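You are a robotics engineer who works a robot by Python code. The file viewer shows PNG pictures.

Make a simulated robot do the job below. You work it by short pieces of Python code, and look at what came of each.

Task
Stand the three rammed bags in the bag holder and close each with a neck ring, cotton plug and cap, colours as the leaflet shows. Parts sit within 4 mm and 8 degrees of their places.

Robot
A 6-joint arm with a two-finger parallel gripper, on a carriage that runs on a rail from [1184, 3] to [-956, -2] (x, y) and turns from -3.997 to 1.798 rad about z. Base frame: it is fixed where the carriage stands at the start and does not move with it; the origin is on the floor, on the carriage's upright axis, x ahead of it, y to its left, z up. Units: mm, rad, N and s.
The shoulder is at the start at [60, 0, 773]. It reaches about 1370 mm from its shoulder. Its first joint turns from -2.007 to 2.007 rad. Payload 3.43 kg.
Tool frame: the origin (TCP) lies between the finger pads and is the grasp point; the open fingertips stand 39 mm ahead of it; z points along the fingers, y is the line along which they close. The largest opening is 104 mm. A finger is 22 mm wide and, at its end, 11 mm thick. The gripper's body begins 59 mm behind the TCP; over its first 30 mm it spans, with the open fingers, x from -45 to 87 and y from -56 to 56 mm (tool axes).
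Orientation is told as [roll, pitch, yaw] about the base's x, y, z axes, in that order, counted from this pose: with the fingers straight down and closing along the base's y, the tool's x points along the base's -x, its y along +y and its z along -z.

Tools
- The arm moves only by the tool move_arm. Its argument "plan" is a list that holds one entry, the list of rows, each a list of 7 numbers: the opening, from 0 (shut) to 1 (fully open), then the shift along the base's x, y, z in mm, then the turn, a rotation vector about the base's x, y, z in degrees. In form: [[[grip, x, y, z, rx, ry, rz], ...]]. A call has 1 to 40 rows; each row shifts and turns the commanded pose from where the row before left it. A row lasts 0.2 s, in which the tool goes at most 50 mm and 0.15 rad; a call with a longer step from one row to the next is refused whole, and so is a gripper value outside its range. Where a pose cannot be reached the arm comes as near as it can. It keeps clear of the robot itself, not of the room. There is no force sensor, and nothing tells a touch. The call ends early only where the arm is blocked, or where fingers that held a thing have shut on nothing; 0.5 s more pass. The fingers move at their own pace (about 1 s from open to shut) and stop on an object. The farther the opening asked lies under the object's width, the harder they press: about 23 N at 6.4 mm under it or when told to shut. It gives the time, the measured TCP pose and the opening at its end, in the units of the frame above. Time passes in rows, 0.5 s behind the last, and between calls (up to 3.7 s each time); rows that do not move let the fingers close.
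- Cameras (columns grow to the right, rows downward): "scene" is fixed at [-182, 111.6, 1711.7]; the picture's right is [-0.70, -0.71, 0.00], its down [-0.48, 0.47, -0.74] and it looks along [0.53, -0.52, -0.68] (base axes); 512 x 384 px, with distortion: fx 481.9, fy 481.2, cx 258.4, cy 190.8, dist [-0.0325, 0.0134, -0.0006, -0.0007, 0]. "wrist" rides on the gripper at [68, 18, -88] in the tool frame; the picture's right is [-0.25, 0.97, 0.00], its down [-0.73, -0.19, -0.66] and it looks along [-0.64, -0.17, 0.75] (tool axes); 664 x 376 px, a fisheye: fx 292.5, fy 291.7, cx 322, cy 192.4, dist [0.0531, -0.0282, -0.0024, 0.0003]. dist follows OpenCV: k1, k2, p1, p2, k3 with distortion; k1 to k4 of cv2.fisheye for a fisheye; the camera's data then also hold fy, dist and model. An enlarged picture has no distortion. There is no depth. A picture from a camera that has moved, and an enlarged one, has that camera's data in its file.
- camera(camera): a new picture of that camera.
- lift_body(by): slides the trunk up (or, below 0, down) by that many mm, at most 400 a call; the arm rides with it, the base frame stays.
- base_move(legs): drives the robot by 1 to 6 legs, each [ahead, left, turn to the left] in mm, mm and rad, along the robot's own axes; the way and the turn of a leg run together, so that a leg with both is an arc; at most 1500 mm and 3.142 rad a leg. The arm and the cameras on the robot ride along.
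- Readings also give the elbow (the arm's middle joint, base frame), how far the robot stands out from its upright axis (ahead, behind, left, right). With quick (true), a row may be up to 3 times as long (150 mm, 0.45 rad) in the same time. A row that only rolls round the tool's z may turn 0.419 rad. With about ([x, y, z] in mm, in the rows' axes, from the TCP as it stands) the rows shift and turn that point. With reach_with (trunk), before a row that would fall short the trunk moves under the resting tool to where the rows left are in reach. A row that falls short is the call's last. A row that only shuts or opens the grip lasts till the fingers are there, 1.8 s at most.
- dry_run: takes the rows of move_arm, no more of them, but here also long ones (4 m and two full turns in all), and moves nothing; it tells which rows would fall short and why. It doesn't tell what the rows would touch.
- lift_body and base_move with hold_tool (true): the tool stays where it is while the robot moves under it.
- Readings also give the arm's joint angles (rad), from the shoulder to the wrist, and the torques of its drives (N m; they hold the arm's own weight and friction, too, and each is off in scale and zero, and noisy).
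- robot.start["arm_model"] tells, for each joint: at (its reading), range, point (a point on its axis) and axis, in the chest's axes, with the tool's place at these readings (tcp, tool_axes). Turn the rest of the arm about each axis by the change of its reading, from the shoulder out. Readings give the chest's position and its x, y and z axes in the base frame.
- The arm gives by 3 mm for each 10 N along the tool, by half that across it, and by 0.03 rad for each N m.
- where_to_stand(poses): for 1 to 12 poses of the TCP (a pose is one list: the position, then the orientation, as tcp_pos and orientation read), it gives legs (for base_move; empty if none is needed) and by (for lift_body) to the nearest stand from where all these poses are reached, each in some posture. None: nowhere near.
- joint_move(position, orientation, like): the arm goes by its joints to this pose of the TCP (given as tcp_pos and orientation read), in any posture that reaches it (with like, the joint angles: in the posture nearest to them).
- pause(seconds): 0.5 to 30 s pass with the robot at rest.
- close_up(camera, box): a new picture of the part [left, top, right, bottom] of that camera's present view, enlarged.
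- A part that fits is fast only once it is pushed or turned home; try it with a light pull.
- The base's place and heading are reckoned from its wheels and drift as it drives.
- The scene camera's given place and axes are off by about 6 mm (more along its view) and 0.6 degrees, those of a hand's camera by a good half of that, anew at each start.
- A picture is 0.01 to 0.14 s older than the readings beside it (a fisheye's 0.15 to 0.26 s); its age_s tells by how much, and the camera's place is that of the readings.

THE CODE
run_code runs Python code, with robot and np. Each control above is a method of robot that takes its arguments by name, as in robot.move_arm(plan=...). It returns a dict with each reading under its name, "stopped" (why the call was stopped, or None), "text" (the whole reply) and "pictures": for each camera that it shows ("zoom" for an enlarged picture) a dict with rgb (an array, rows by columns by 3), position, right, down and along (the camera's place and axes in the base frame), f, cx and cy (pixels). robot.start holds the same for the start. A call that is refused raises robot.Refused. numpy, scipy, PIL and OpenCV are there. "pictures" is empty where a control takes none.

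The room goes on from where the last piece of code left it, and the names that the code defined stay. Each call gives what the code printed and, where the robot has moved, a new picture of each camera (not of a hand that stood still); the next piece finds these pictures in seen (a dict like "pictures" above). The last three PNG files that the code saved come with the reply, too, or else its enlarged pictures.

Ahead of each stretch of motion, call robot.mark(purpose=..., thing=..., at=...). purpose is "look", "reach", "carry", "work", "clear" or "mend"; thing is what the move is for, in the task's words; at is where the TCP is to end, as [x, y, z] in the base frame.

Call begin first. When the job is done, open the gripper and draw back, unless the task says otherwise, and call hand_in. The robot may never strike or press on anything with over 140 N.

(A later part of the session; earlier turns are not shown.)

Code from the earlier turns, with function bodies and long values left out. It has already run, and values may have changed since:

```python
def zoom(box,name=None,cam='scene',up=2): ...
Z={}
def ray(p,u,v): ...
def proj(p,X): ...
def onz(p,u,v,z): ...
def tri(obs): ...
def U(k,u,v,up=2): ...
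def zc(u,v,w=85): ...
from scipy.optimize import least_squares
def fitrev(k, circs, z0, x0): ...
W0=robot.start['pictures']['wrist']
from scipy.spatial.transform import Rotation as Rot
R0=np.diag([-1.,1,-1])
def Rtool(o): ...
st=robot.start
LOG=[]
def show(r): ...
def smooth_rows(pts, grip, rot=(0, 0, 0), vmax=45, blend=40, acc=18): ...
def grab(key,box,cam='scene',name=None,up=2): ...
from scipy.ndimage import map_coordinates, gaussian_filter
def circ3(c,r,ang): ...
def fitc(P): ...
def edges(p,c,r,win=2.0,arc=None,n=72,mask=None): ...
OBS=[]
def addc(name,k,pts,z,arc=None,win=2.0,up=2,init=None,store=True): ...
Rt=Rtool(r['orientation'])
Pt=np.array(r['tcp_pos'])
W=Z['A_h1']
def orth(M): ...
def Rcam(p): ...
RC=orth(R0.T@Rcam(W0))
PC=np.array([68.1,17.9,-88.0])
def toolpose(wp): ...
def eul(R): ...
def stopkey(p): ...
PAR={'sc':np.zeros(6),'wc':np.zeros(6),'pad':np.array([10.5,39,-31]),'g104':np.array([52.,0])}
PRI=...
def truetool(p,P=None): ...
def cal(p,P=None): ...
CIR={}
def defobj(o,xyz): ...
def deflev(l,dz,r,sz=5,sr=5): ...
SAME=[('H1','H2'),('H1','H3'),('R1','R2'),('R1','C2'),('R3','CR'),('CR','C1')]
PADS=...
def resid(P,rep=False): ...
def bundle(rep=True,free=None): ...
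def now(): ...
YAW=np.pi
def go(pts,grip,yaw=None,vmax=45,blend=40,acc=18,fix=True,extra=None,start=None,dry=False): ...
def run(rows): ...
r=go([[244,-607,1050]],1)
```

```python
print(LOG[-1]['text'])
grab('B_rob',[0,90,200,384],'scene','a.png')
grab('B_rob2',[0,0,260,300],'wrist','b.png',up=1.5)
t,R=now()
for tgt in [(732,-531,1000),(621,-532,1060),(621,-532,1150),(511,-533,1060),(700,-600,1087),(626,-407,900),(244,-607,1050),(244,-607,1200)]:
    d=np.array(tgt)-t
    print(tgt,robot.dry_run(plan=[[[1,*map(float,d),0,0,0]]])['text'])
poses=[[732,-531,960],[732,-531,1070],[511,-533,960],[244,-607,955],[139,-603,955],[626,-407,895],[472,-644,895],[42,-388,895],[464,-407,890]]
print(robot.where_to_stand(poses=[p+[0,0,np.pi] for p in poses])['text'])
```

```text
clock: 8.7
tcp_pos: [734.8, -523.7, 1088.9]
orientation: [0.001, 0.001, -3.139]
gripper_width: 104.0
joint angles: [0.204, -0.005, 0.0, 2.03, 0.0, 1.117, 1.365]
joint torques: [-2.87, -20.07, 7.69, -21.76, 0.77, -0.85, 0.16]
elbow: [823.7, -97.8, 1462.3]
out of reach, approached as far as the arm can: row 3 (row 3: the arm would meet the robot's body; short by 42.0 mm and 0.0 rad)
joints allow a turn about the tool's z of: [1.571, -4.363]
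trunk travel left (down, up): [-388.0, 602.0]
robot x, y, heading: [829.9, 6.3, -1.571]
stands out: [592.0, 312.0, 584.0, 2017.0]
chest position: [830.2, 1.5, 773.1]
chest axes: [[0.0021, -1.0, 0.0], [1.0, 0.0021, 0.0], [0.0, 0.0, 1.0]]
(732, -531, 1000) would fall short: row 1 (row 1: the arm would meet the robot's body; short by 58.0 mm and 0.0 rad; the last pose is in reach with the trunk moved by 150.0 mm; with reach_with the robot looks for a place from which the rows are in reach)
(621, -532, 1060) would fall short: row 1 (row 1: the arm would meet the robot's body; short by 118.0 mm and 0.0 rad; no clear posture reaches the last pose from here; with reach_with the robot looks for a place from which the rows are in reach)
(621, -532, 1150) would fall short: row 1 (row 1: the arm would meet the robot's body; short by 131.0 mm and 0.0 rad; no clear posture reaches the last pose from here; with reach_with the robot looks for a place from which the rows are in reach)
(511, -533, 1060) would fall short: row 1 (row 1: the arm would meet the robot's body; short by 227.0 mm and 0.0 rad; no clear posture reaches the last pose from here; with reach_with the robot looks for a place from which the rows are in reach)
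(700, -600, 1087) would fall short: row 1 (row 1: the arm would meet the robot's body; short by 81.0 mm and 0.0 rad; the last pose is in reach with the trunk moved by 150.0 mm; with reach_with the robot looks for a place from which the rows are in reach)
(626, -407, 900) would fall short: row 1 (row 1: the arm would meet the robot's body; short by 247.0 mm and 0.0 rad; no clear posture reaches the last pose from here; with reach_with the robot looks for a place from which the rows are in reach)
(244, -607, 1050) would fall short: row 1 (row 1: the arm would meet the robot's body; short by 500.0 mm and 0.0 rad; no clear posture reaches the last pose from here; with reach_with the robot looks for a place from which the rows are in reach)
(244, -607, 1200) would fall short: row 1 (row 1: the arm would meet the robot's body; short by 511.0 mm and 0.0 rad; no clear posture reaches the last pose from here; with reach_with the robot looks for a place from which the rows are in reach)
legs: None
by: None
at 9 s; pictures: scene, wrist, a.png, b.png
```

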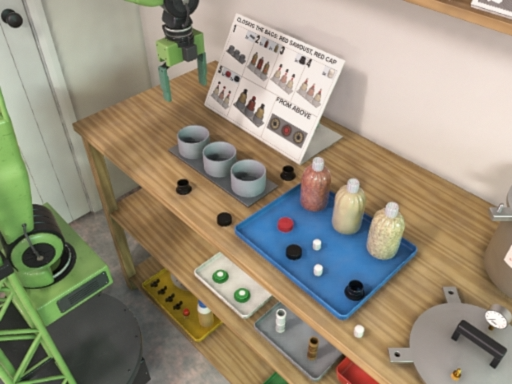

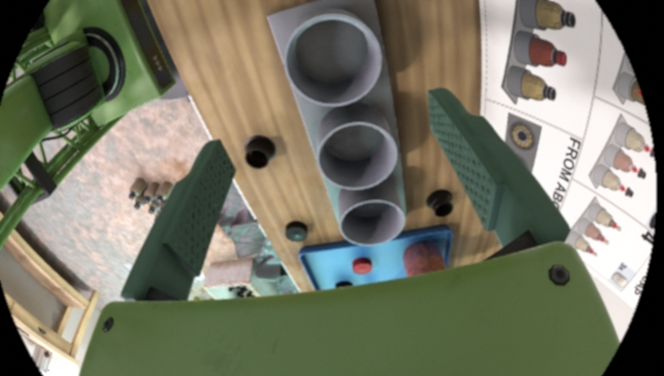

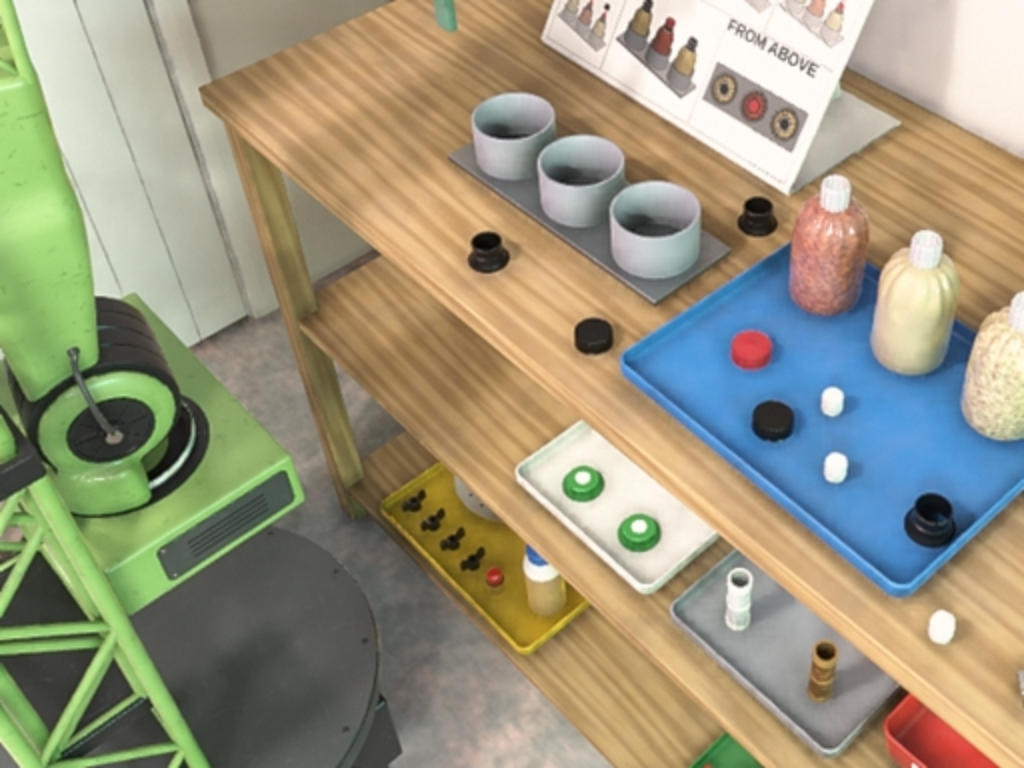

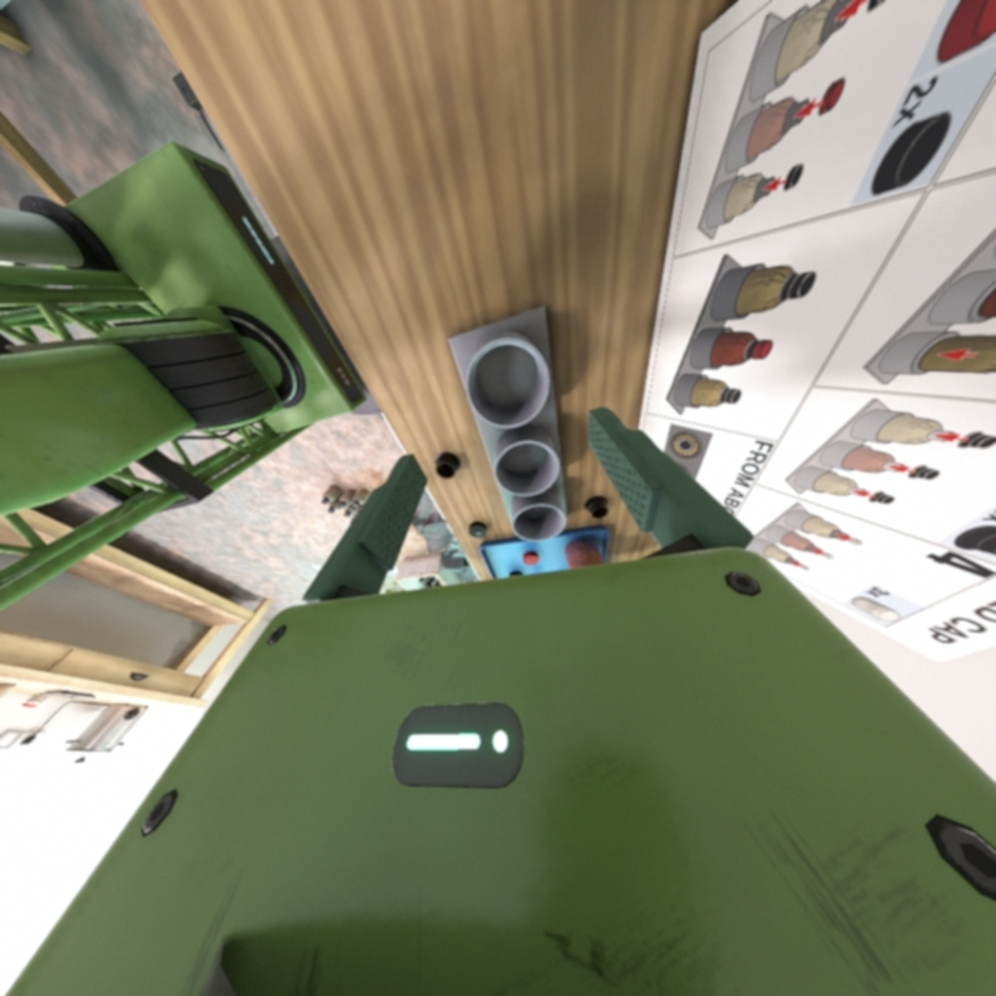

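```python
print(tri([U('B_rob',42,465),U('B_rob2',208,492,1.5)]))
sh=np.array([830.3,-58.5])
def arcrows(a1,rad,z,n=30):
    t,R=now(); a0=np.arctan2(*(t[:2]-sh)[::-1]); rows=[]; p=t
    for a in np.r_[a0+.05,np.linspace(a0+.05,a1,n)[1:]]:
        q=np.r_[sh+rad*np.array([np.cos(a),np.sin(a)]),z]; rows.append([1,*map(float,q-p),0,0,float(np.degrees(a-a0))]); p=q; a0=a
    return rows
for rad,z in [(480,1087),(400,890),(800,950)]:
    print(rad,z,robot.dry_run(plan=[arcrows(0.2,rad,z)])['text'])
for p in poses:
    print(p,robot.where_to_stand(poses=[p+[0,0,np.pi]])['text'].replace('\n',' '))
```

```text
(array([679.32,  31.65, 855.57]), [np.float64(5.4277448845559295), np.float64(5.427744884555991)])
480 1087 would fall short: row 7, 8, 9, 10, 11, 12, 13, 14, 15, 16, 17, 18, 19, 20, 21, 22, 23, 24, 25, 26, 27, 28, 29, 30 (row 7: the arm would meet the robot's body; short by 20.0 mm and 0.035 rad; the last pose is in reach with the trunk moved by -300.0 mm; with reach_with the robot looks for a place from which the rows are in reach)
400 890 would fall short: row 7, 8, 9, 10, 11, 12, 13, 14, 15, 16, 17, 18, 19, 20, 21, 22, 23, 24, 25, 26, 27, 28, 29, 30 (row 7: the arm would meet the robot's body; short by 17.0 mm and 0.035 rad; no clear posture reaches the last pose from here; with reach_with the robot looks for a place from which the rows are in reach)
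800 950 would fall short: row 7, 8, 9, 10, 11, 12, 13, 14, 15, 16, 17, 18, 19, 20, 21, 22, 23, 24, 25, 26, 27, 28, 29, 30 (row 7: the arm would meet the robot's body; short by 32.0 mm and 0.035 rad; another posture of the arm reaches the last pose; with reach_with the robot looks for a place from which the rows are in reach)
[732, -531, 960] legs: [[0.5, -74.1, 0.0]] by: 0.0
[732, -531, 1070] legs: [[0.5, -74.1, 0.0]] by: 0.0
[511, -533, 960] legs: [[0.5, -74.1, 0.0], [0.0, 0.0, -0.262]] by: 0.0
[244, -607, 955] legs: [[0.0, 0.0, 0.524]] by: 0.0
[139, -603, 955] legs: [[0.0, 0.0, -0.524]] by: 200.0
[626, -407, 895] legs: [[0.6, -149.1, 0.0]] by: 0.0
[472, -644, 895] legs: [[0.5, -74.1, 0.0], [0.0, 0.0, -0.262]] by: 0.0
[42, -388, 895] legs: [[0.0, 0.0, 0.262]] by: 100.0
[464, -407, 890] legs: [[0.0, 0.0, 0.524]] by: 0.0
at 9 s; pictures: scene, wrist
```

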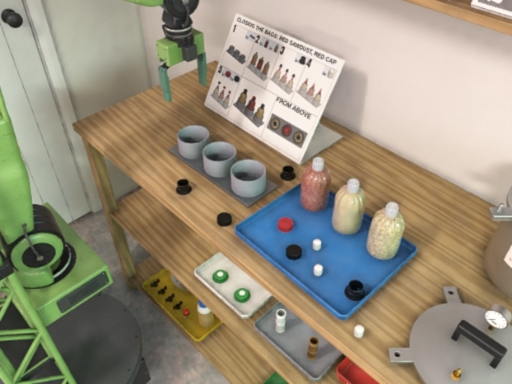

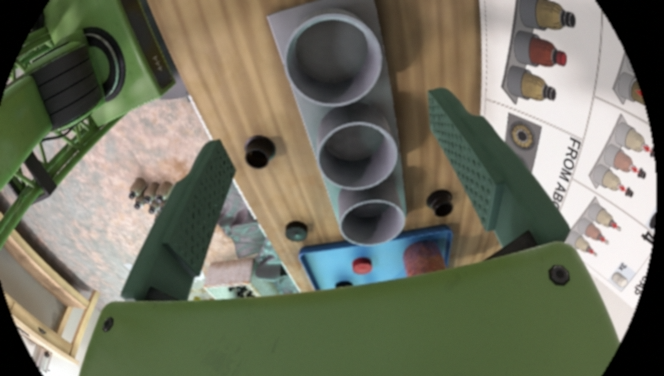

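```python
import re,time
t,R=now(); t0=time.time()
for rad,z in [(700,1000),(520,1000),(900,1400)]:
    for j in [.23,.26,.3,.35,.4,.5,.6,.8,1.0,1.15,1.3,-.25,-.3,-.4,-.6,-.9,-1.2]:
        a=-np.pi/2-j; q=np.r_[sh+rad*np.array([np.cos(a),np.sin(a)]),z]
        s=robot.dry_run(plan=[[[1,*map(float,q-t),0,0,0]]])['text']
        print(rad,z,j,s.split(';')[2] if ';' in s else s)
print(time.time()-t0)
```

```text
700 1000 0.23  the last pose is in reach with the trunk moved by 150.0 mm
700 1000 0.26  the last pose is in reach with the trunk moved by 150.0 mm
700 1000 0.3  the last pose is in reach with the trunk moved by 150.0 mm
700 1000 0.35  the last pose is in reach with the trunk moved by 150.0 mm
700 1000 0.4  no clear posture reaches the last pose from here
700 1000 0.5  no clear posture reaches the last pose from here
700 1000 0.6  no clear posture reaches the last pose from here
700 1000 0.8  no clear posture reaches the last pose from here
700 1000 1.0  no clear posture reaches the last pose from here
700 1000 1.15  no clear posture reaches the last pose from here
700 1000 1.3  the last pose is in reach with the trunk moved by 150.0 mm
700 1000 -0.25  the last pose is in reach with the trunk moved by 150.0 mm
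700 1000 -0.3  the last pose is in reach with the trunk moved by 150.0 mm
700 1000 -0.4  no clear posture reaches the last pose from here
700 1000 -0.6  no clear posture reaches the last pose from here
700 1000 -0.9  no clear posture reaches the last pose from here
700 1000 -1.2  the last pose is in reach with the trunk moved by 200.0 mm
520 1000 0.23  the last pose is in reach with the trunk moved by 150.0 mm
520 1000 0.26  the last pose is in reach with the trunk moved by 150.0 mm
520 1000 0.3  the last pose is in reach with the trunk moved by 150.0 mm
520 1000 0.35  the last pose is in reach with the trunk moved by 150.0 mm
520 1000 0.4  no clear posture reaches the last pose from here
520 1000 0.5  no clear posture reaches the last pose from here
520 1000 0.6  no clear posture reaches the last pose from here
520 1000 0.8  no clear posture reaches the last pose from here
520 1000 1.0  no clear posture reaches the last pose from here
520 1000 1.15  no clear posture reaches the last pose from here
520 1000 1.3  the last pose is in reach with the trunk moved by 150.0 mm
520 1000 -0.25  the last pose is in reach with the trunk moved by 150.0 mm
520 1000 -0.3  the last pose is in reach with the trunk moved by 150.0 mm
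520 1000 -0.4  no clear posture reaches the last pose from here
520 1000 -0.6  no clear posture reaches the last pose from here
520 1000 -0.9  no clear posture reaches the last pose from here
520 1000 -1.2  the last pose is in reach with the trunk moved by 200.0 mm
900 1400 0.23  the last pose is in reach with the trunk moved by 150.0 mm
900 1400 0.26  the last pose is in reach with the trunk moved by 150.0 mm
900 1400 0.3  the last pose is in reach with the trunk moved by 150.0 mm
900 1400 0.35  the last pose is in reach with the trunk moved by 150.0 mm
900 1400 0.4  no clear posture reaches the last pose from here
900 1400 0.5  no clear posture reaches the last pose from here
900 1400 0.6  no clear posture reaches the last pose from here
900 1400 0.8  no clear posture reaches the last pose from here
900 1400 1.0  no clear posture reaches the last pose from here
900 1400 1.15  no clear posture reaches the last pose from here
900 1400 1.3  the last pose is in reach with the trunk moved by 150.0 mm
900 1400 -0.25  the last pose is in reach with the trunk moved by 150.0 mm
900 1400 -0.3  the last pose is in reach with the trunk moved by 150.0 mm
900 1400 -0.4  no clear posture reaches the last pose from here
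900 1400 -0.6  no clear posture reaches the last pose from here
900 1400 -0.9  no clear posture reaches the last pose from here
900 1400 -1.2  the last pose is in reach with the trunk moved by 300.0 mm
25.853564977645874
at 9 s; pictures: scene, wrist
```

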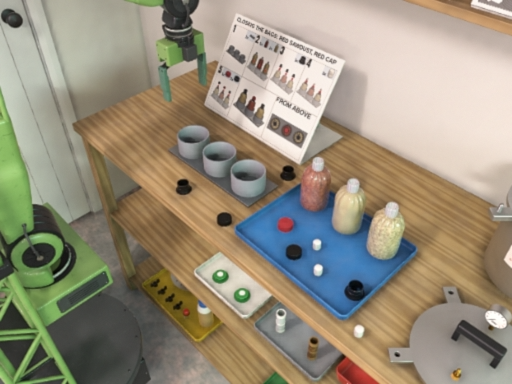

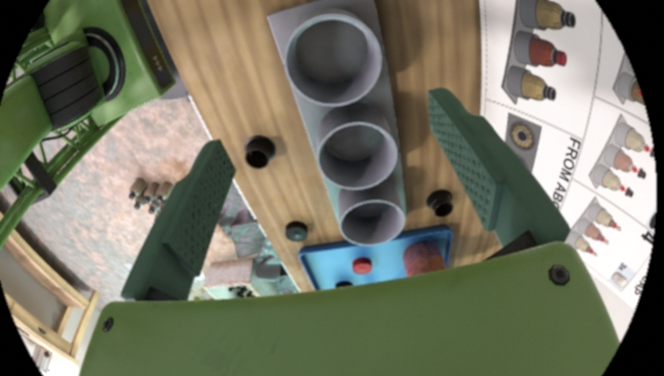

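```python
grab('B_rob3',[0,0,150,110],'wrist','a.png',up=1.5)
print(tri([U('B_rob',293,462),U('B_rob2',350,410,1.5)]))
for uv in [(175,143),(70,203),(350,410),(90,240)]: print(onz(*U('B_rob2',*uv,1.5),672))
allp=np.array([[732,-531,960],[732,-531,1080],[511,-533,960],[244,-607,1050],[139,-603,1050],[626,-407,895],[472,-644,895],[42,-388,895],[42,-388,980],[109,-463,980]])
for bx in (1080,1100,1120):
  for h in (-2.46,-2.48,-2.5):
    s=np.array([bx+60*np.cos(h),2.6+60*np.sin(h)])
    d=allp[:,:2]-s; j=h-np.arctan2(d[:,1],d[:,0])
    print(bx,h,j.min().round(3),j.max().round(3),[np.hypot(np.linalg.norm(d,axis=1),allp[:,2]+215-773-by).max().round() for by in (150,250,350)])
print(robot.where_to_stand(poses=[list(map(float,p))+[0,0,np.pi] for p in allp])['text'])
grab('B_h1',[262,0,400,125],'wrist','b.png')
grab('B_h2',[235,100,465,290],'wrist','c.png')
```

```text
(array([ 701.17, -176.9 ,  658.71]), [np.float64(0.9402967111129559), np.float64(0.9402967111129631)])
[1040.36 -192.79  672.  ]
[1041.24   -1.85  672.  ]
[ 703.3  -187.13  672.  ]
[1011.3    18.13  672.  ]
1080 -2.46 -0.343 0.34 [np.float64(1113.0), np.float64(1087.0), np.float64(1069.0)]
1080 -2.48 -0.365 0.319 [np.float64(1113.0), np.float64(1087.0), np.float64(1069.0)]
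1080 -2.5 -0.387 0.298 [np.float64(1113.0), np.float64(1086.0), np.float64(1069.0)]
1100 -2.46 -0.314 0.346 [np.float64(1129.0), np.float64(1103.0), np.float64(1086.0)]
1100 -2.48 -0.336 0.325 [np.float64(1129.0), np.float64(1103.0), np.float64(1086.0)]
1100 -2.5 -0.358 0.304 [np.float64(1129.0), np.float64(1103.0), np.float64(1085.0)]
1120 -2.46 -0.286 0.352 [np.float64(1146.0), np.float64(1120.0), np.float64(1103.0)]
1120 -2.48 -0.308 0.331 [np.float64(1145.0), np.float64(1120.0), np.float64(1102.0)]
1120 -2.5 -0.33 0.31 [np.float64(1145.0), np.float64(1120.0), np.float64(1102.0)]
legs: None
by: None
at 9 s; pictures: scene, wrist, a.png, b.png, c.png
```

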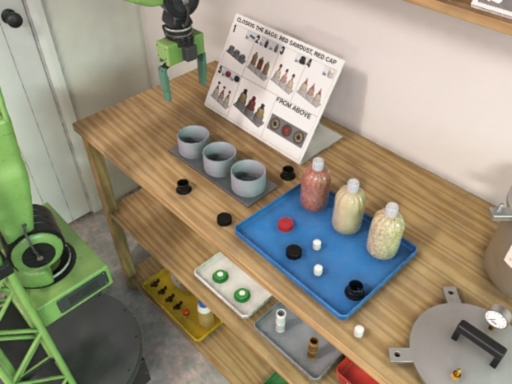

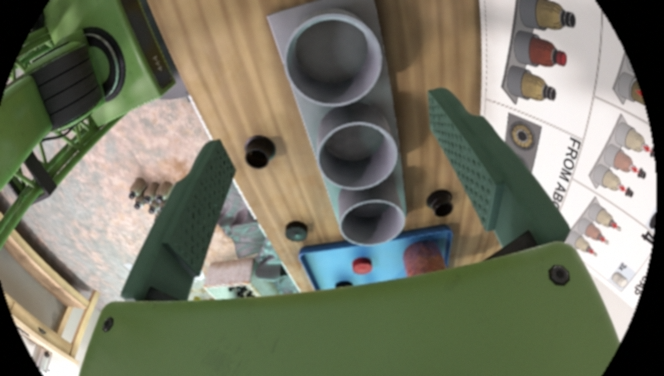

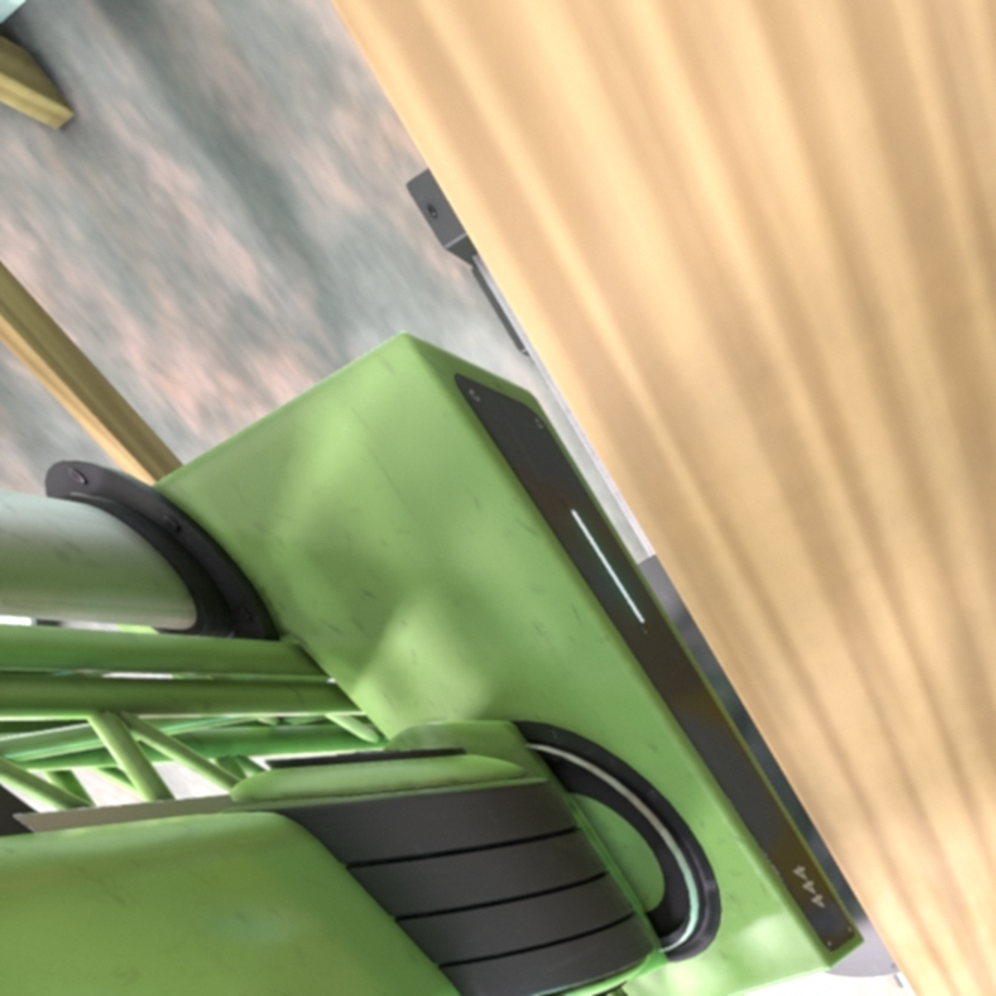

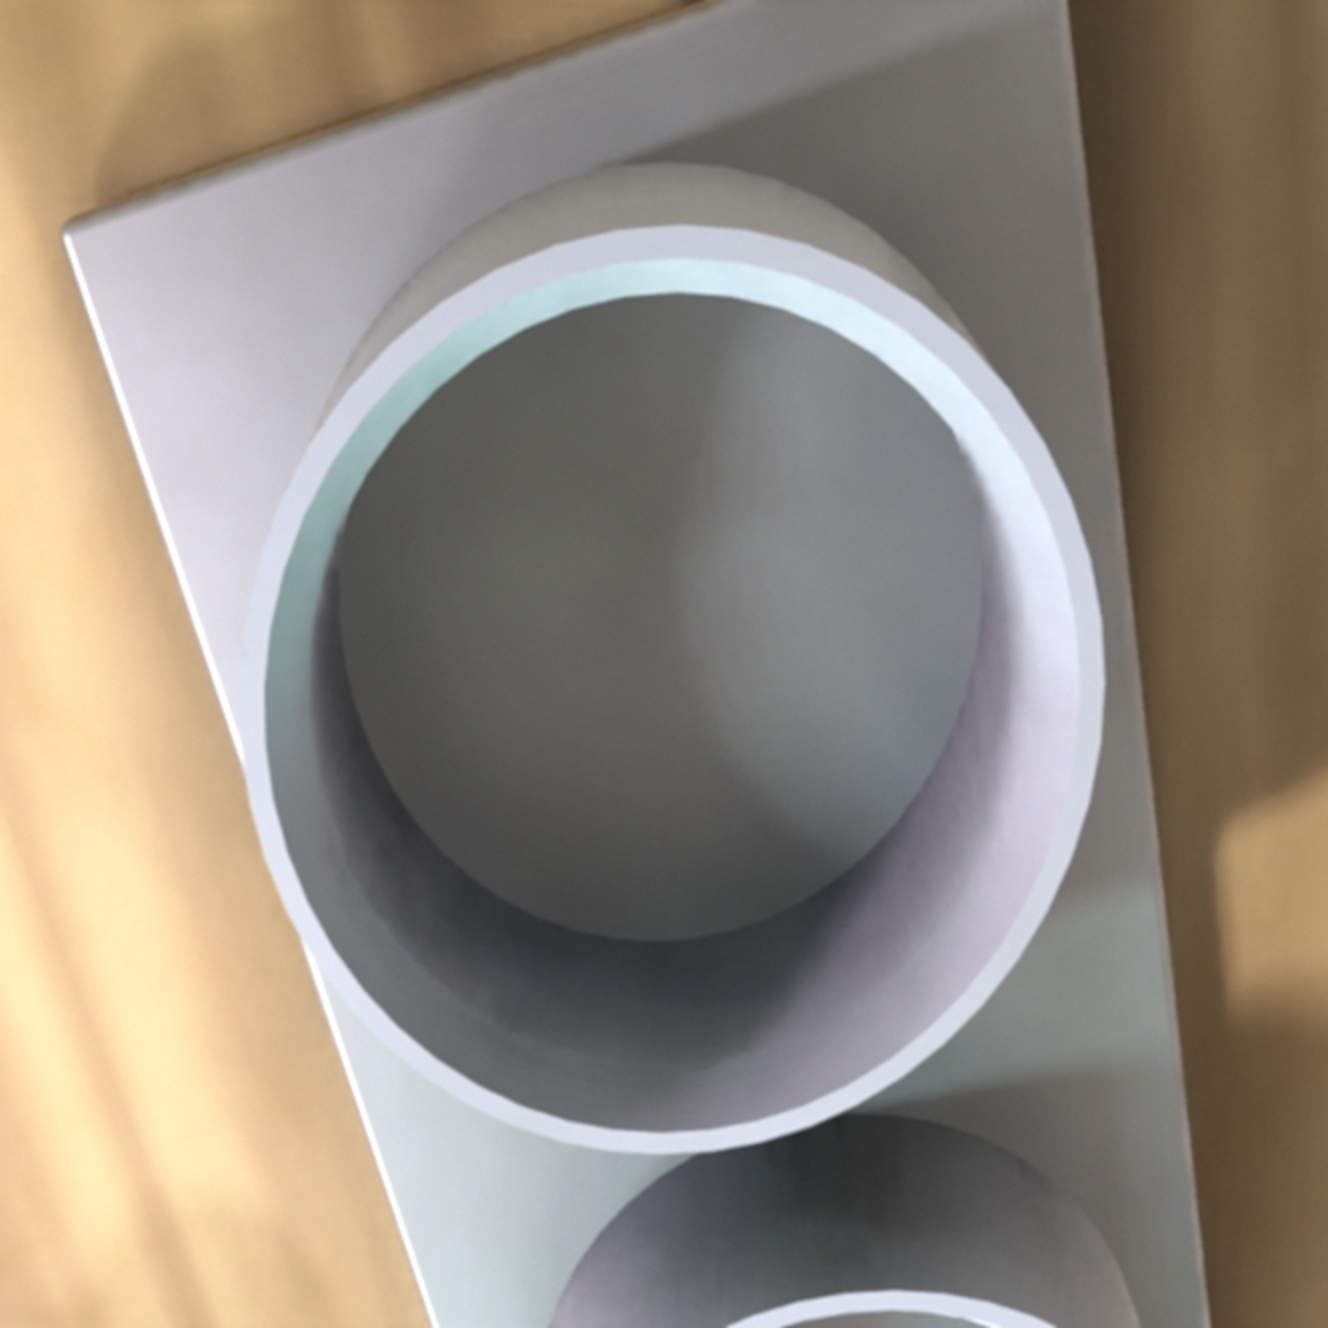

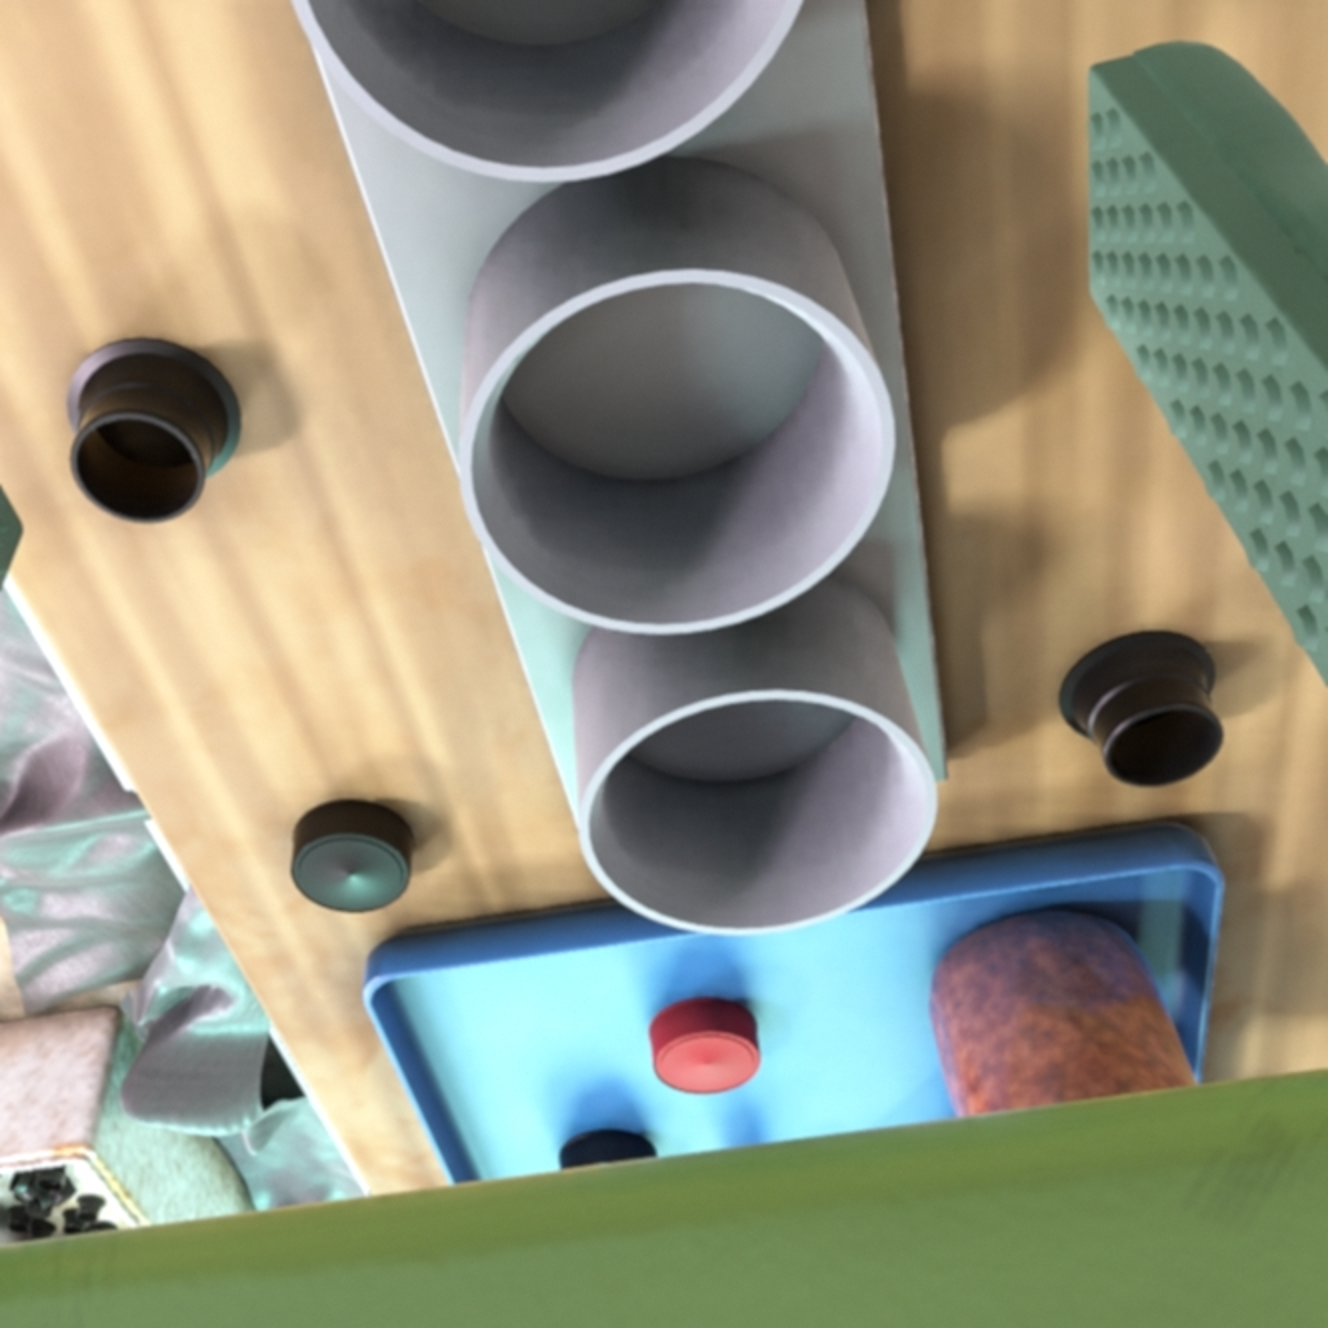

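```python
th=-2.483+1.571
V=np.array([[np.sin(th),-(1-np.cos(th))],[1-np.cos(th),np.sin(th)]])/th
al=np.linalg.solve(V,[-0.6,272]); print(al)
robot.mark(purpose='reach',thing='first pale rammed bag',at=[244,-607,955])
r=robot.lift_body(by=200,hold_tool=True); LOG.append(r); print(r['text'])
if r['stopped'] is None:
    r=robot.base_move(legs=[[float(al[0]),float(al[1]),th]],hold_tool=True); LOG.append(r); print(r['text'])
t,R=now(); print(t,eul(R))
for p in allp: print(p,robot.dry_run(plan=[[[1,*map(float,p-t),0,0,0]]])['text'])
```

```text
[-124.59  252.61]
clock: 12.1
tcp_pos: [734.9, -523.5, 1088.5]
orientation: [0.001, -0.001, -3.139]
gripper_width: 104.0
joint angles: [0.202, 0.171, 0.0, 2.328, -0.002, 0.642, 1.368]
joint torques: [-1.81, -28.44, 10.43, -18.34, 0.44, -0.63, 0.31]
elbow: [799.8, -215.6, 1643.3]
trunk travel left (down, up): [-588.0, 402.0]
robot x, y, heading: [829.9, 6.3, -1.571]
stands out: [593.0, 312.0, 584.0, 2017.0]
chest position: [831.1, 1.6, 970.7]
chest axes: [[0.002, -1.0, 0.0], [1.0, 0.002, 0.0], [0.0, 0.0, 1.0]]
clock: 20.1
tcp_pos: [730.9, -522.1, 1089.8]
orientation: [-0.002, -0.002, 3.136]
gripper_width: 104.0
joint angles: [-0.333, 0.297, 0.0, 2.121, -0.003, 0.726, 0.997]
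joint torques: [-1.41, -38.88, 8.8, -18.59, 0.35, -0.84, 0.08]
elbow: [916.4, -238.0, 1616.5]
trunk travel left (down, up): [-586.0, 404.0]
robot x, y, heading: [1102.6, 1.6, -2.484]
stands out: [1898.0, 331.0, 446.0, 1496.0]
chest position: [1101.3, 2.7, 971.4]
chest axes: [[-0.7928, -0.6095, 0.0], [0.6095, -0.7928, -0.0001], [0.0001, -0.0001, 1.0]]
[ 728.43 -521.38 1086.8 ] [-0.01 -0.    3.14]
[ 732 -531  960] every row is in reach
[ 732 -531 1080] every row is in reach
[ 511 -533  960] every row is in reach
[ 244 -607 1050] every row is in reach
[ 139 -603 1050] every row is in reach
[ 626 -407  895] every row is in reach
[ 472 -644  895] every row is in reach
[  42 -388  895] every row is in reach
[  42 -388  980] every row is in reach
[ 109 -463  980] every row is in reach
at 20 s; pictures: scene, wrist
```

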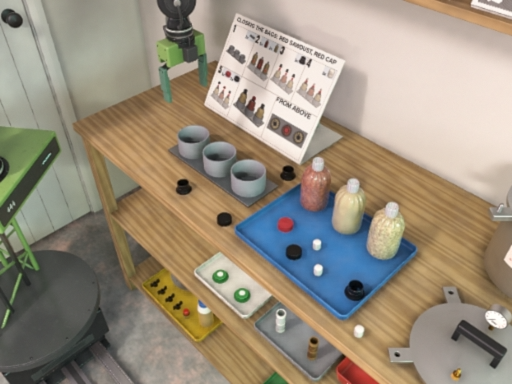

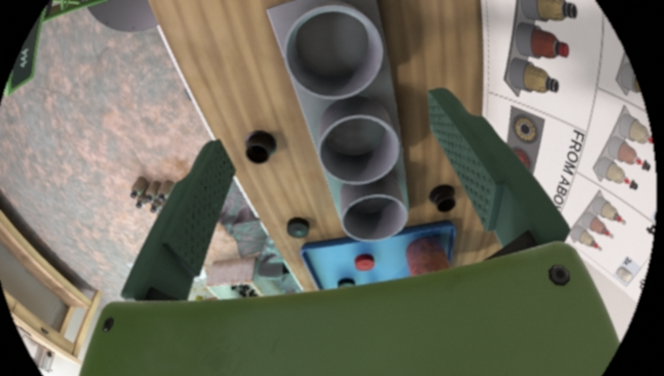

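```python
w=robot.camera(camera='wrist'); print(w.keys())
with np.printoptions(precision=4):
    t,R=now(); print(t,eul(R)); t,R=toolpose(Z['B_h1']['wpose']); print(t,eul(R))
d=robot.dry_run(plan=[[[1,0,0,0,0,0,0]]]); print(d.keys())
grab('C_h1',[262,0,400,125],'wrist','a.png',up=1.5)
grab('C_h2',[235,100,465,290],'wrist','b.png')
grab('C_g',[140,38,226,103],'scene','c.png')
```

```text
dict_keys(['stopped', 'text', 'taken', 'pictures'])
[ 728.4326 -521.3848 1086.8008] [-0.0052 -0.0016  3.1378]
[ 735.9756 -524.4511 1087.486 ] [ 0.0019 -0.0003 -3.136 ]
dict_keys(['stopped', 'text', 'every row is in reach', 'pictures'])
at 20 s; pictures: scene, wrist, a.png, b.png, c.png
```

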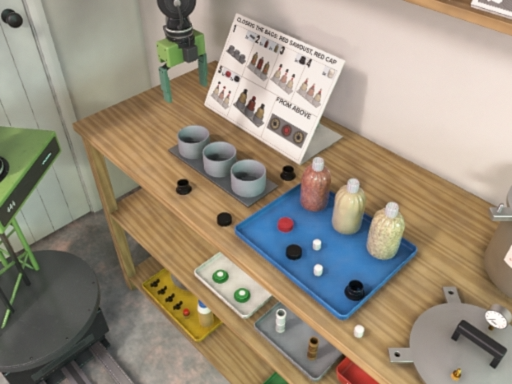

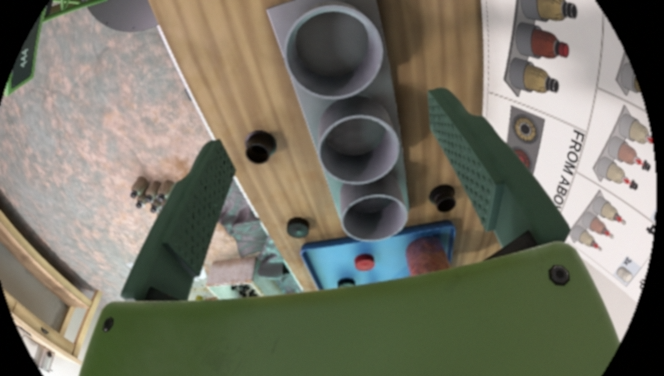

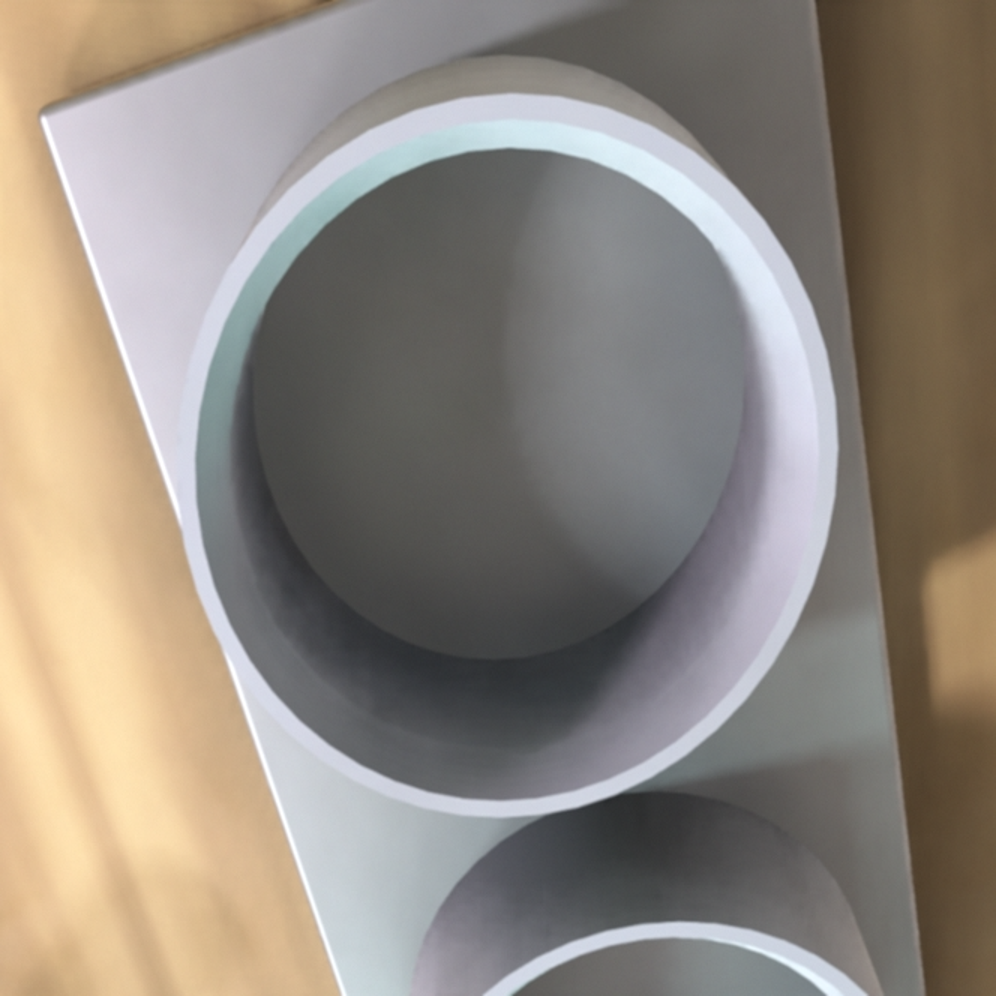

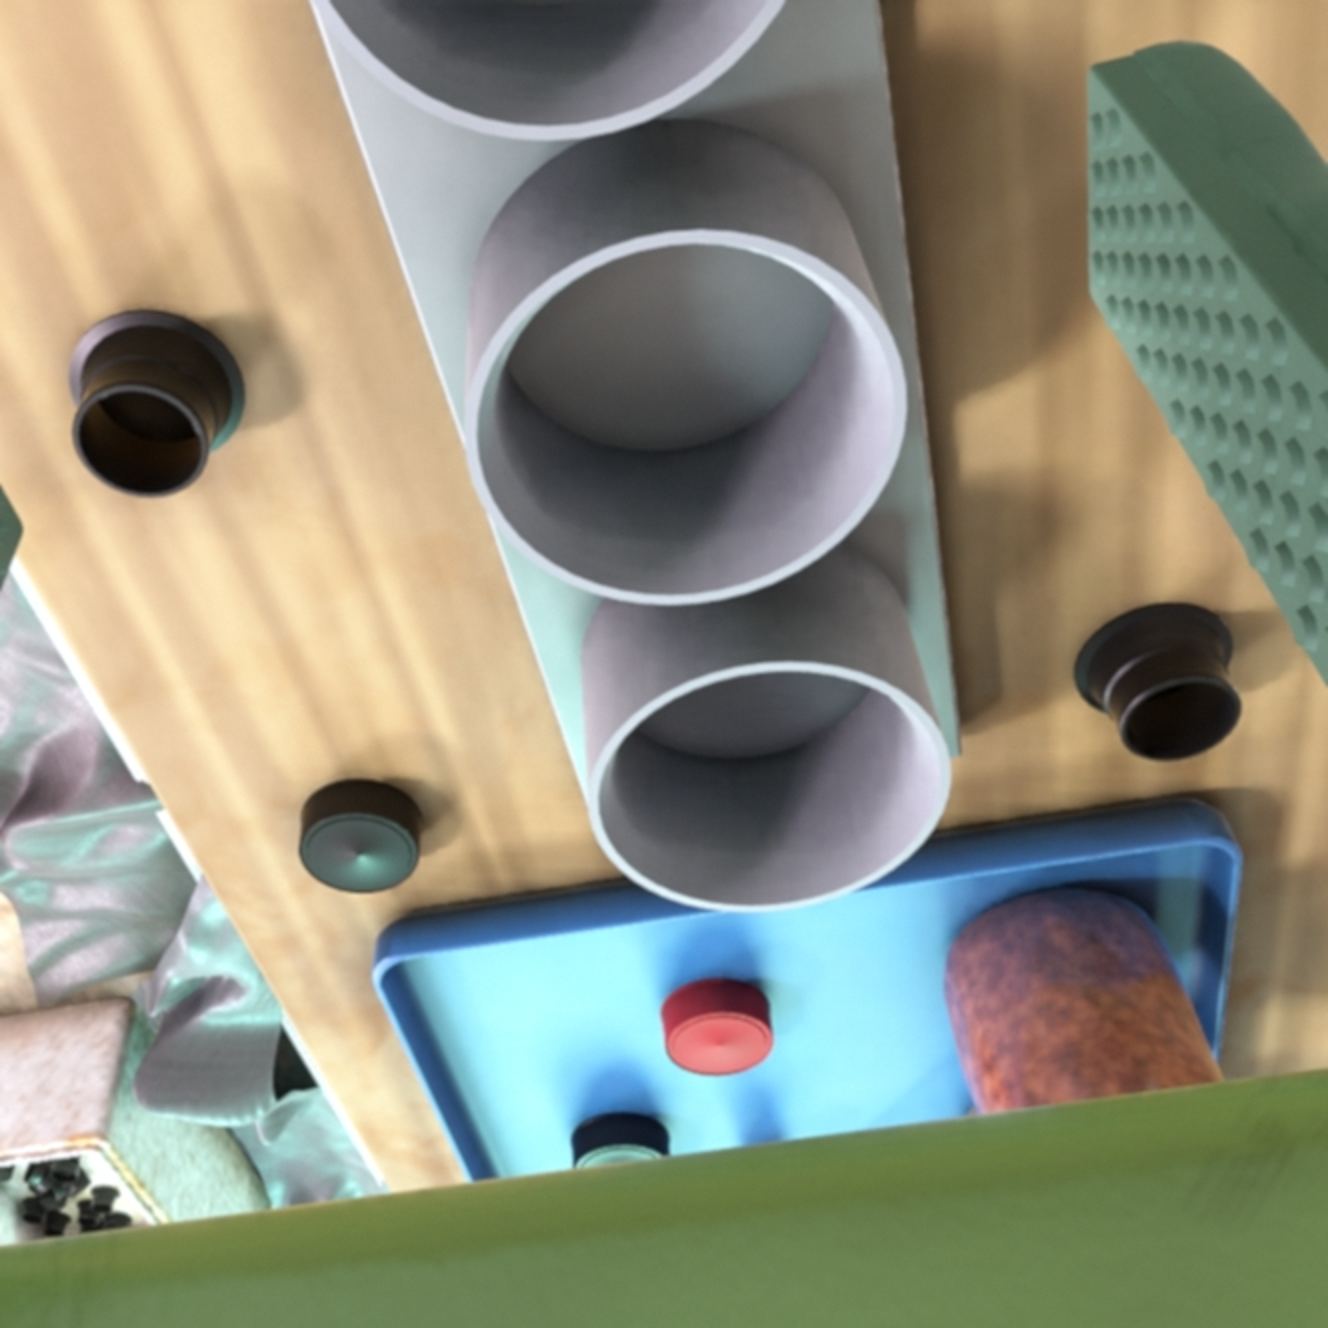

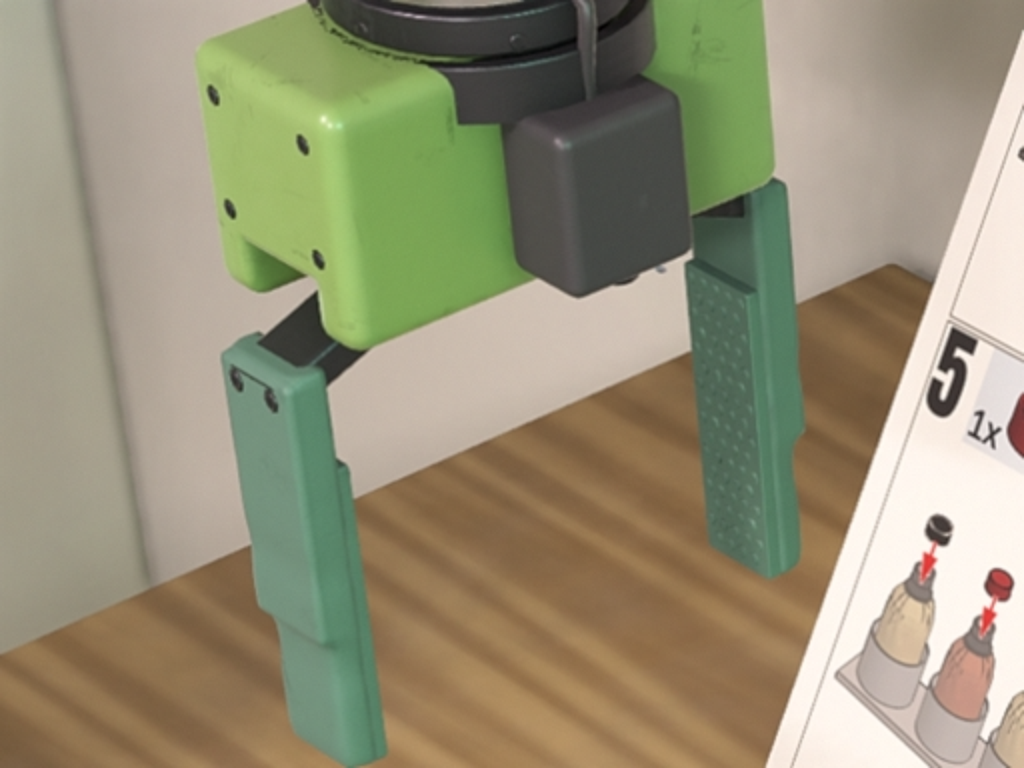

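```python
for k in ('fl','fr'): Z[k]['read']=(st['tcp_pos'],st['orientation'],104)
def basetool(p):
    t,R=toolpose(p['wpose']); t2=np.array(p['read'][0]); R2=Rtool(p['read'][1])
    return .25*t+.75*t2, Rot.from_matrix([R,R2]).mean().as_matrix()
def truetool(p,P=None):
    P=P or PAR
    if 'bt' not in p: p['bt']=basetool(p)
    t,R=p['bt']; d=P.get(stopkey(p),np.zeros(6))
    return t+d[:3],Rot.from_rotvec(d[3:]/1000).as_matrix()@R
ARC={'h':None,'hb':(-60,60),'rt':(90,270),'rb':(-95,95),'ct':(95,265),'cb':(-70,70),'nt':(100,260),'nb':(-70,70)}
def arcof(n): return ARC[n[0]+n[2:]]
def score(p,G,names,du,dv):
    s=0
    for uv,nn in names:
        q=uv+[du,dv]
        gx=np.stack([map_coordinates(G[0][...,c],[q[:,1],q[:,0]],order=1) for c in range(3)],-1); gy=np.stack([map_coordinates(G[1][...,c],[q[:,1],q[:,0]],order=1) for c in range(3)],-1)
        s+=np.sqrt(np.linalg.norm(gx*nn[:,:1]+gy*nn[:,1:],axis=1)).sum()
    return s
def auto(k,names,rng=8,win=2.5,arcs={},each=False):
    p=cal(Z[k]); im=p['rgb'].astype(float); G=[gaussian_filter(im,(.8,.8,0),order=o) for o in ((0,1,0),(1,0,0))]
    for grp in ([[n] if isinstance(n,str) else n for n in names] if each else [names]):
        L=[]
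        for n in grp:
            o,l=CIR[n]; c=PAR[o]+[0,0,PAR[l][0]]; arc=arcs.get(n,arcof(n)) or (0,355); arc=np.atleast_2d(arc)
            a=np.arctan2(*(p['position']-c)[1::-1])+np.radians(np.concatenate([np.arange(x,y,5.) for x,y in arc]))
            uv=proj(p,circ3(c,PAR[l][1],a)); t=proj(p,circ3(c,PAR[l][1],a+.01))-uv; t/=np.linalg.norm(t,axis=1,keepdims=True); L.append((uv,np.c_[t[:,1],-t[:,0]]))
        L=[(np.concatenate([a for a,b in L]),np.concatenate([b for a,b in L]))]
        _,du,dv=max((score(p,G,L,du,dv),du,dv) for du in range(-rng,rng+1) for dv in range(-rng,rng+1))
        q=dict(p); q['cx']+=du; q['cy']+=dv
        for n in grp:
            o,l=CIR[n]; c=PAR[o]+[0,0,PAR[l][0]]; cc=np.r_[c[:2],PAR[l][1]]
            for w in (win,1.8):
                e=edges(q,[cc[0],cc[1],c[2]],cc[2],w,arcs.get(n,arcof(n)))
                if len(e)<8: break
                cc,f=fitc(onz(q,e[:,0],e[:,1],c[2]))
            if len(e)<8: print(n,k,'few'); continue
            e=e[np.abs(f)<max(3.7*np.median(np.abs(f)),.08)]
            OBS[:]=[o_ for o_ in OBS if not(o_[0]==n and o_[1]==k)]; OBS.append((n,k,e))
            cc,f=fitc(onz(p,e[:,0],e[:,1],c[2]))
            print(n,k,'shift',du,dv,'n',len(e),'xy',cc[:2],'dia',(2*cc[2]).round(2),'rms',f.std().round(2))
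for s_ in 'BC':
    auto(s_+'_h1',['h1'],rng=14); auto(s_+'_h2',['h2','h3','r1t','r1b','r2t','r2b','c2t','cRt'])
PADS+= [('C_g',711,541,1,1,1,'g104'),('C_g',771,579,-1,1,1,'g104'),('C_g',685,264,1,1,0,'g104'),('C_g',747,295,-1,1,0,'g104'),('C_g',386,757,-1,-1,1,'g104'),('C_g',348,464,-1,-1,0,'g104')]
def stopprior(k,s=(.7,.7,.7,1.5,1.5,1.5)):
    sk=stopkey(Z[k]); PAR.setdefault(sk,np.zeros(6)); PRI[sk]=(np.zeros(6),np.array(s,float))
stopprior('A_h1',(3,3,1,1.5,1.5,4)); stopprior('B_h1',(3,3,1,1.5,1.5,4)); stopprior('C_h1',(1,1,1,1.5,1.5,1.5))
bundle(rep=False)
CMD=np.array(LOG[-1]['tcp_pos'],float)
def go(pts,grip,rot=(0,0,0),vmax=45,blend=40,acc=18,extra=None,pre=None):
    global CMD
    pre=pre or []; extra=extra or []
    s=CMD+sum((np.array(r[1:4]) for r in pre),np.zeros(3))
    return run(pre+smooth_rows([s]+list(pts),grip,rot,vmax,blend,acc)+extra)
def run(rows):
    global CMD
    d=robot.dry_run(plan=[rows])['text']
    assert d.startswith('every row'),d
    r=robot.move_arm(plan=[rows]); LOG.append(r); show(r)
    CMD=CMD+np.array(rows)[:,1:4].sum(0)
    t,R=now()
    with np.printoptions(precision=4): print('  rows',len(rows),'CMD',CMD.round(2),'cam-tool',t.round(2),eul(R))
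    ex=[l for l in r['text'].split('\n') if l.split(':')[0] not in ('clock','tcp_pos','orientation','gripper_width','joint angles','joint torques','elbow','trunk travel left (down, up)','robot x, y, heading','stands out','chest position','chest axes')]
    if ex: print('  !!',ex)
    return r
robot.mark(purpose='reach',thing='first pale rammed bag',at=[244,-606,955])
r=go([[245,-606,1050]],1,rot=np.degrees([.003,.001,.004]))
```

```text
h1 B_h1 shift 5 6 n 64 xy [ 730.18 -531.57] dia 89.5 rms 0.04
h2 B_h2 shift 4 3 n 66 xy [ 619.24 -533.2 ] dia 89.92 rms 0.12
h3 B_h2 shift 4 3 n 67 xy [ 507.96 -534.77] dia 90.26 rms 0.16
r1t B_h2 shift 4 3 n 37 xy [ 624.42 -409.01] dia 31.85 rms 0.07
r1b B_h2 shift 4 3 n 32 xy [ 624.02 -408.71] dia 42.9 rms 0.08
r2t B_h2 shift 4 3 n 32 xy [ 468.76 -646.87] dia 31.21 rms 0.04
r2b B_h2 shift 4 3 n 38 xy [ 469.  -646.7] dia 42.85 rms 0.05
c2t B_h2 shift 4 3 n 25 xy [ 461.37 -409.14] dia 36.59 rms 0.03
cRt B_h2 shift 4 3 n 28 xy [ 340.31 -500.35] dia 36.57 rms 0.03
h1 C_h1 shift 0 -2 n 64 xy [ 732.08 -530.76] dia 89.51 rms 0.03
h2 C_h2 shift 2 0 n 67 xy [ 621.25 -532.41] dia 89.83 rms 0.1
h3 C_h2 shift 2 0 n 66 xy [ 510.2  -534.01] dia 90.08 rms 0.12
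r1t C_h2 shift 2 0 n 37 xy [ 626.35 -408.09] dia 31.95 rms 0.09
r1b C_h2 shift 2 0 n 32 xy [ 625.96 -407.77] dia 42.89 rms 0.07
r2t C_h2 shift 2 0 n 35 xy [ 471.47 -645.79] dia 31.25 rms 0.05
r2b C_h2 shift 2 0 n 37 xy [ 471.6  -645.65] dia 42.79 rms 0.08
c2t C_h2 shift 2 0 n 35 xy [ 463.48 -408.25] dia 36.51 rms 0.06
cRt C_h2 shift 2 0 n 25 xy [ 343.04 -499.59] dia 36.43 rms 0.03
cost 58.766096793906264
sc [-3.02  1.09  9.83  0.47  1.59 -1.04] +- [2.73 2.16 8.4  0.87 1.63 1.42]
wc [-0.34  0.31 -1.31  3.37 -4.71 -2.8 ] +- [0.23 0.38 1.02 1.19 1.52 1.24]
pad [ 10.62  38.99 -30.55] +- [0.11 0.4  0.63]
g104 [53.34 -0.  ] +- [0.37 0.01]
Lrim [52.04 44.55] +- [0.4 0.3]
Lcupb [-0.   44.41] +- [0.01 0.32]
Lrt [24.34 15.67] +- [0.34 0.12]
Lrb [ 0.34 21.31] +- [0.29 0.15]
Lct [14.08 18.17] +- [0.35 0.14]
Lcb [ 0.3 19.3] +- [0.3 5. ]
H1 [ 732.23 -530.48  860.58] +- [0.94 0.92 1.51]
H2 [ 622.27 -531.61  860.59] +- [1.15 0.94 1.51]
H3 [ 512.29 -532.73  860.57] +- [1.7  1.01 1.51]
R1 [ 627.44 -407.69  850.45] +- [1.15 1.19 1.58]
R2 [ 473.61 -643.34  850.5 ] +- [1.95 1.35 1.58]
R3 [ 112.5  -461.92  854.55] +- [4.22 1.62 1.57]
C2 [ 466.15 -407.51  850.45] +- [1.98 1.3  1.58]
CR [ 346.9  -497.8   854.54] +- [2.7  1.22 1.57]
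C1 [ 274.89 -448.72  854.54] +- [3.16 1.4  1.57]
st839.5_-535.1_1178.6 [ 0.95 -0.83  0.6   0.8  -0.54  5.89] +- [0.98 0.92 0.6  0.86 0.93 1.37]
st918.3_69.6_1233.9 [ 0.  0. -0.  0.  0.  0.] +- [0.4 0.4 0.4 1.5 1.5 1.5]
st804.2_-541.8_1175.5 [ 1.25  0.56 -0.21  1.83 -2.19 -0.2 ] +- [0.93 0.91 0.6  0.91 0.98 1.37]
st796.6_-540.0_1174.6 [-0.36  0.02 -0.27  0.24 -0.74 -0.46] +- [0.92 0.9  0.6  0.86 0.95 1.34]
t 23.3 tcp [245.0, -606.0, 1048.8] ori [-0.002, -0.001, 3.136] w 104.0 stop None
  tq [-3.71, -73.18, 7.23, -23.57, 0.51, -0.56, 0.11] q [0.04, 0.845, 0.0, 1.115, -0.003, 1.185, 0.623] chest [1101.3, 2.8, 971.4]
  rows 14 CMD [ 245. -606. 1050.] cam-tool [ 242.25 -604.71 1048.46] [-0.0023 -0.0017  3.136 ]
  !! ["joints allow a turn about the tool's z of: [2.269, -3.491]"]
at 23 s; pictures: scene, wrist
```

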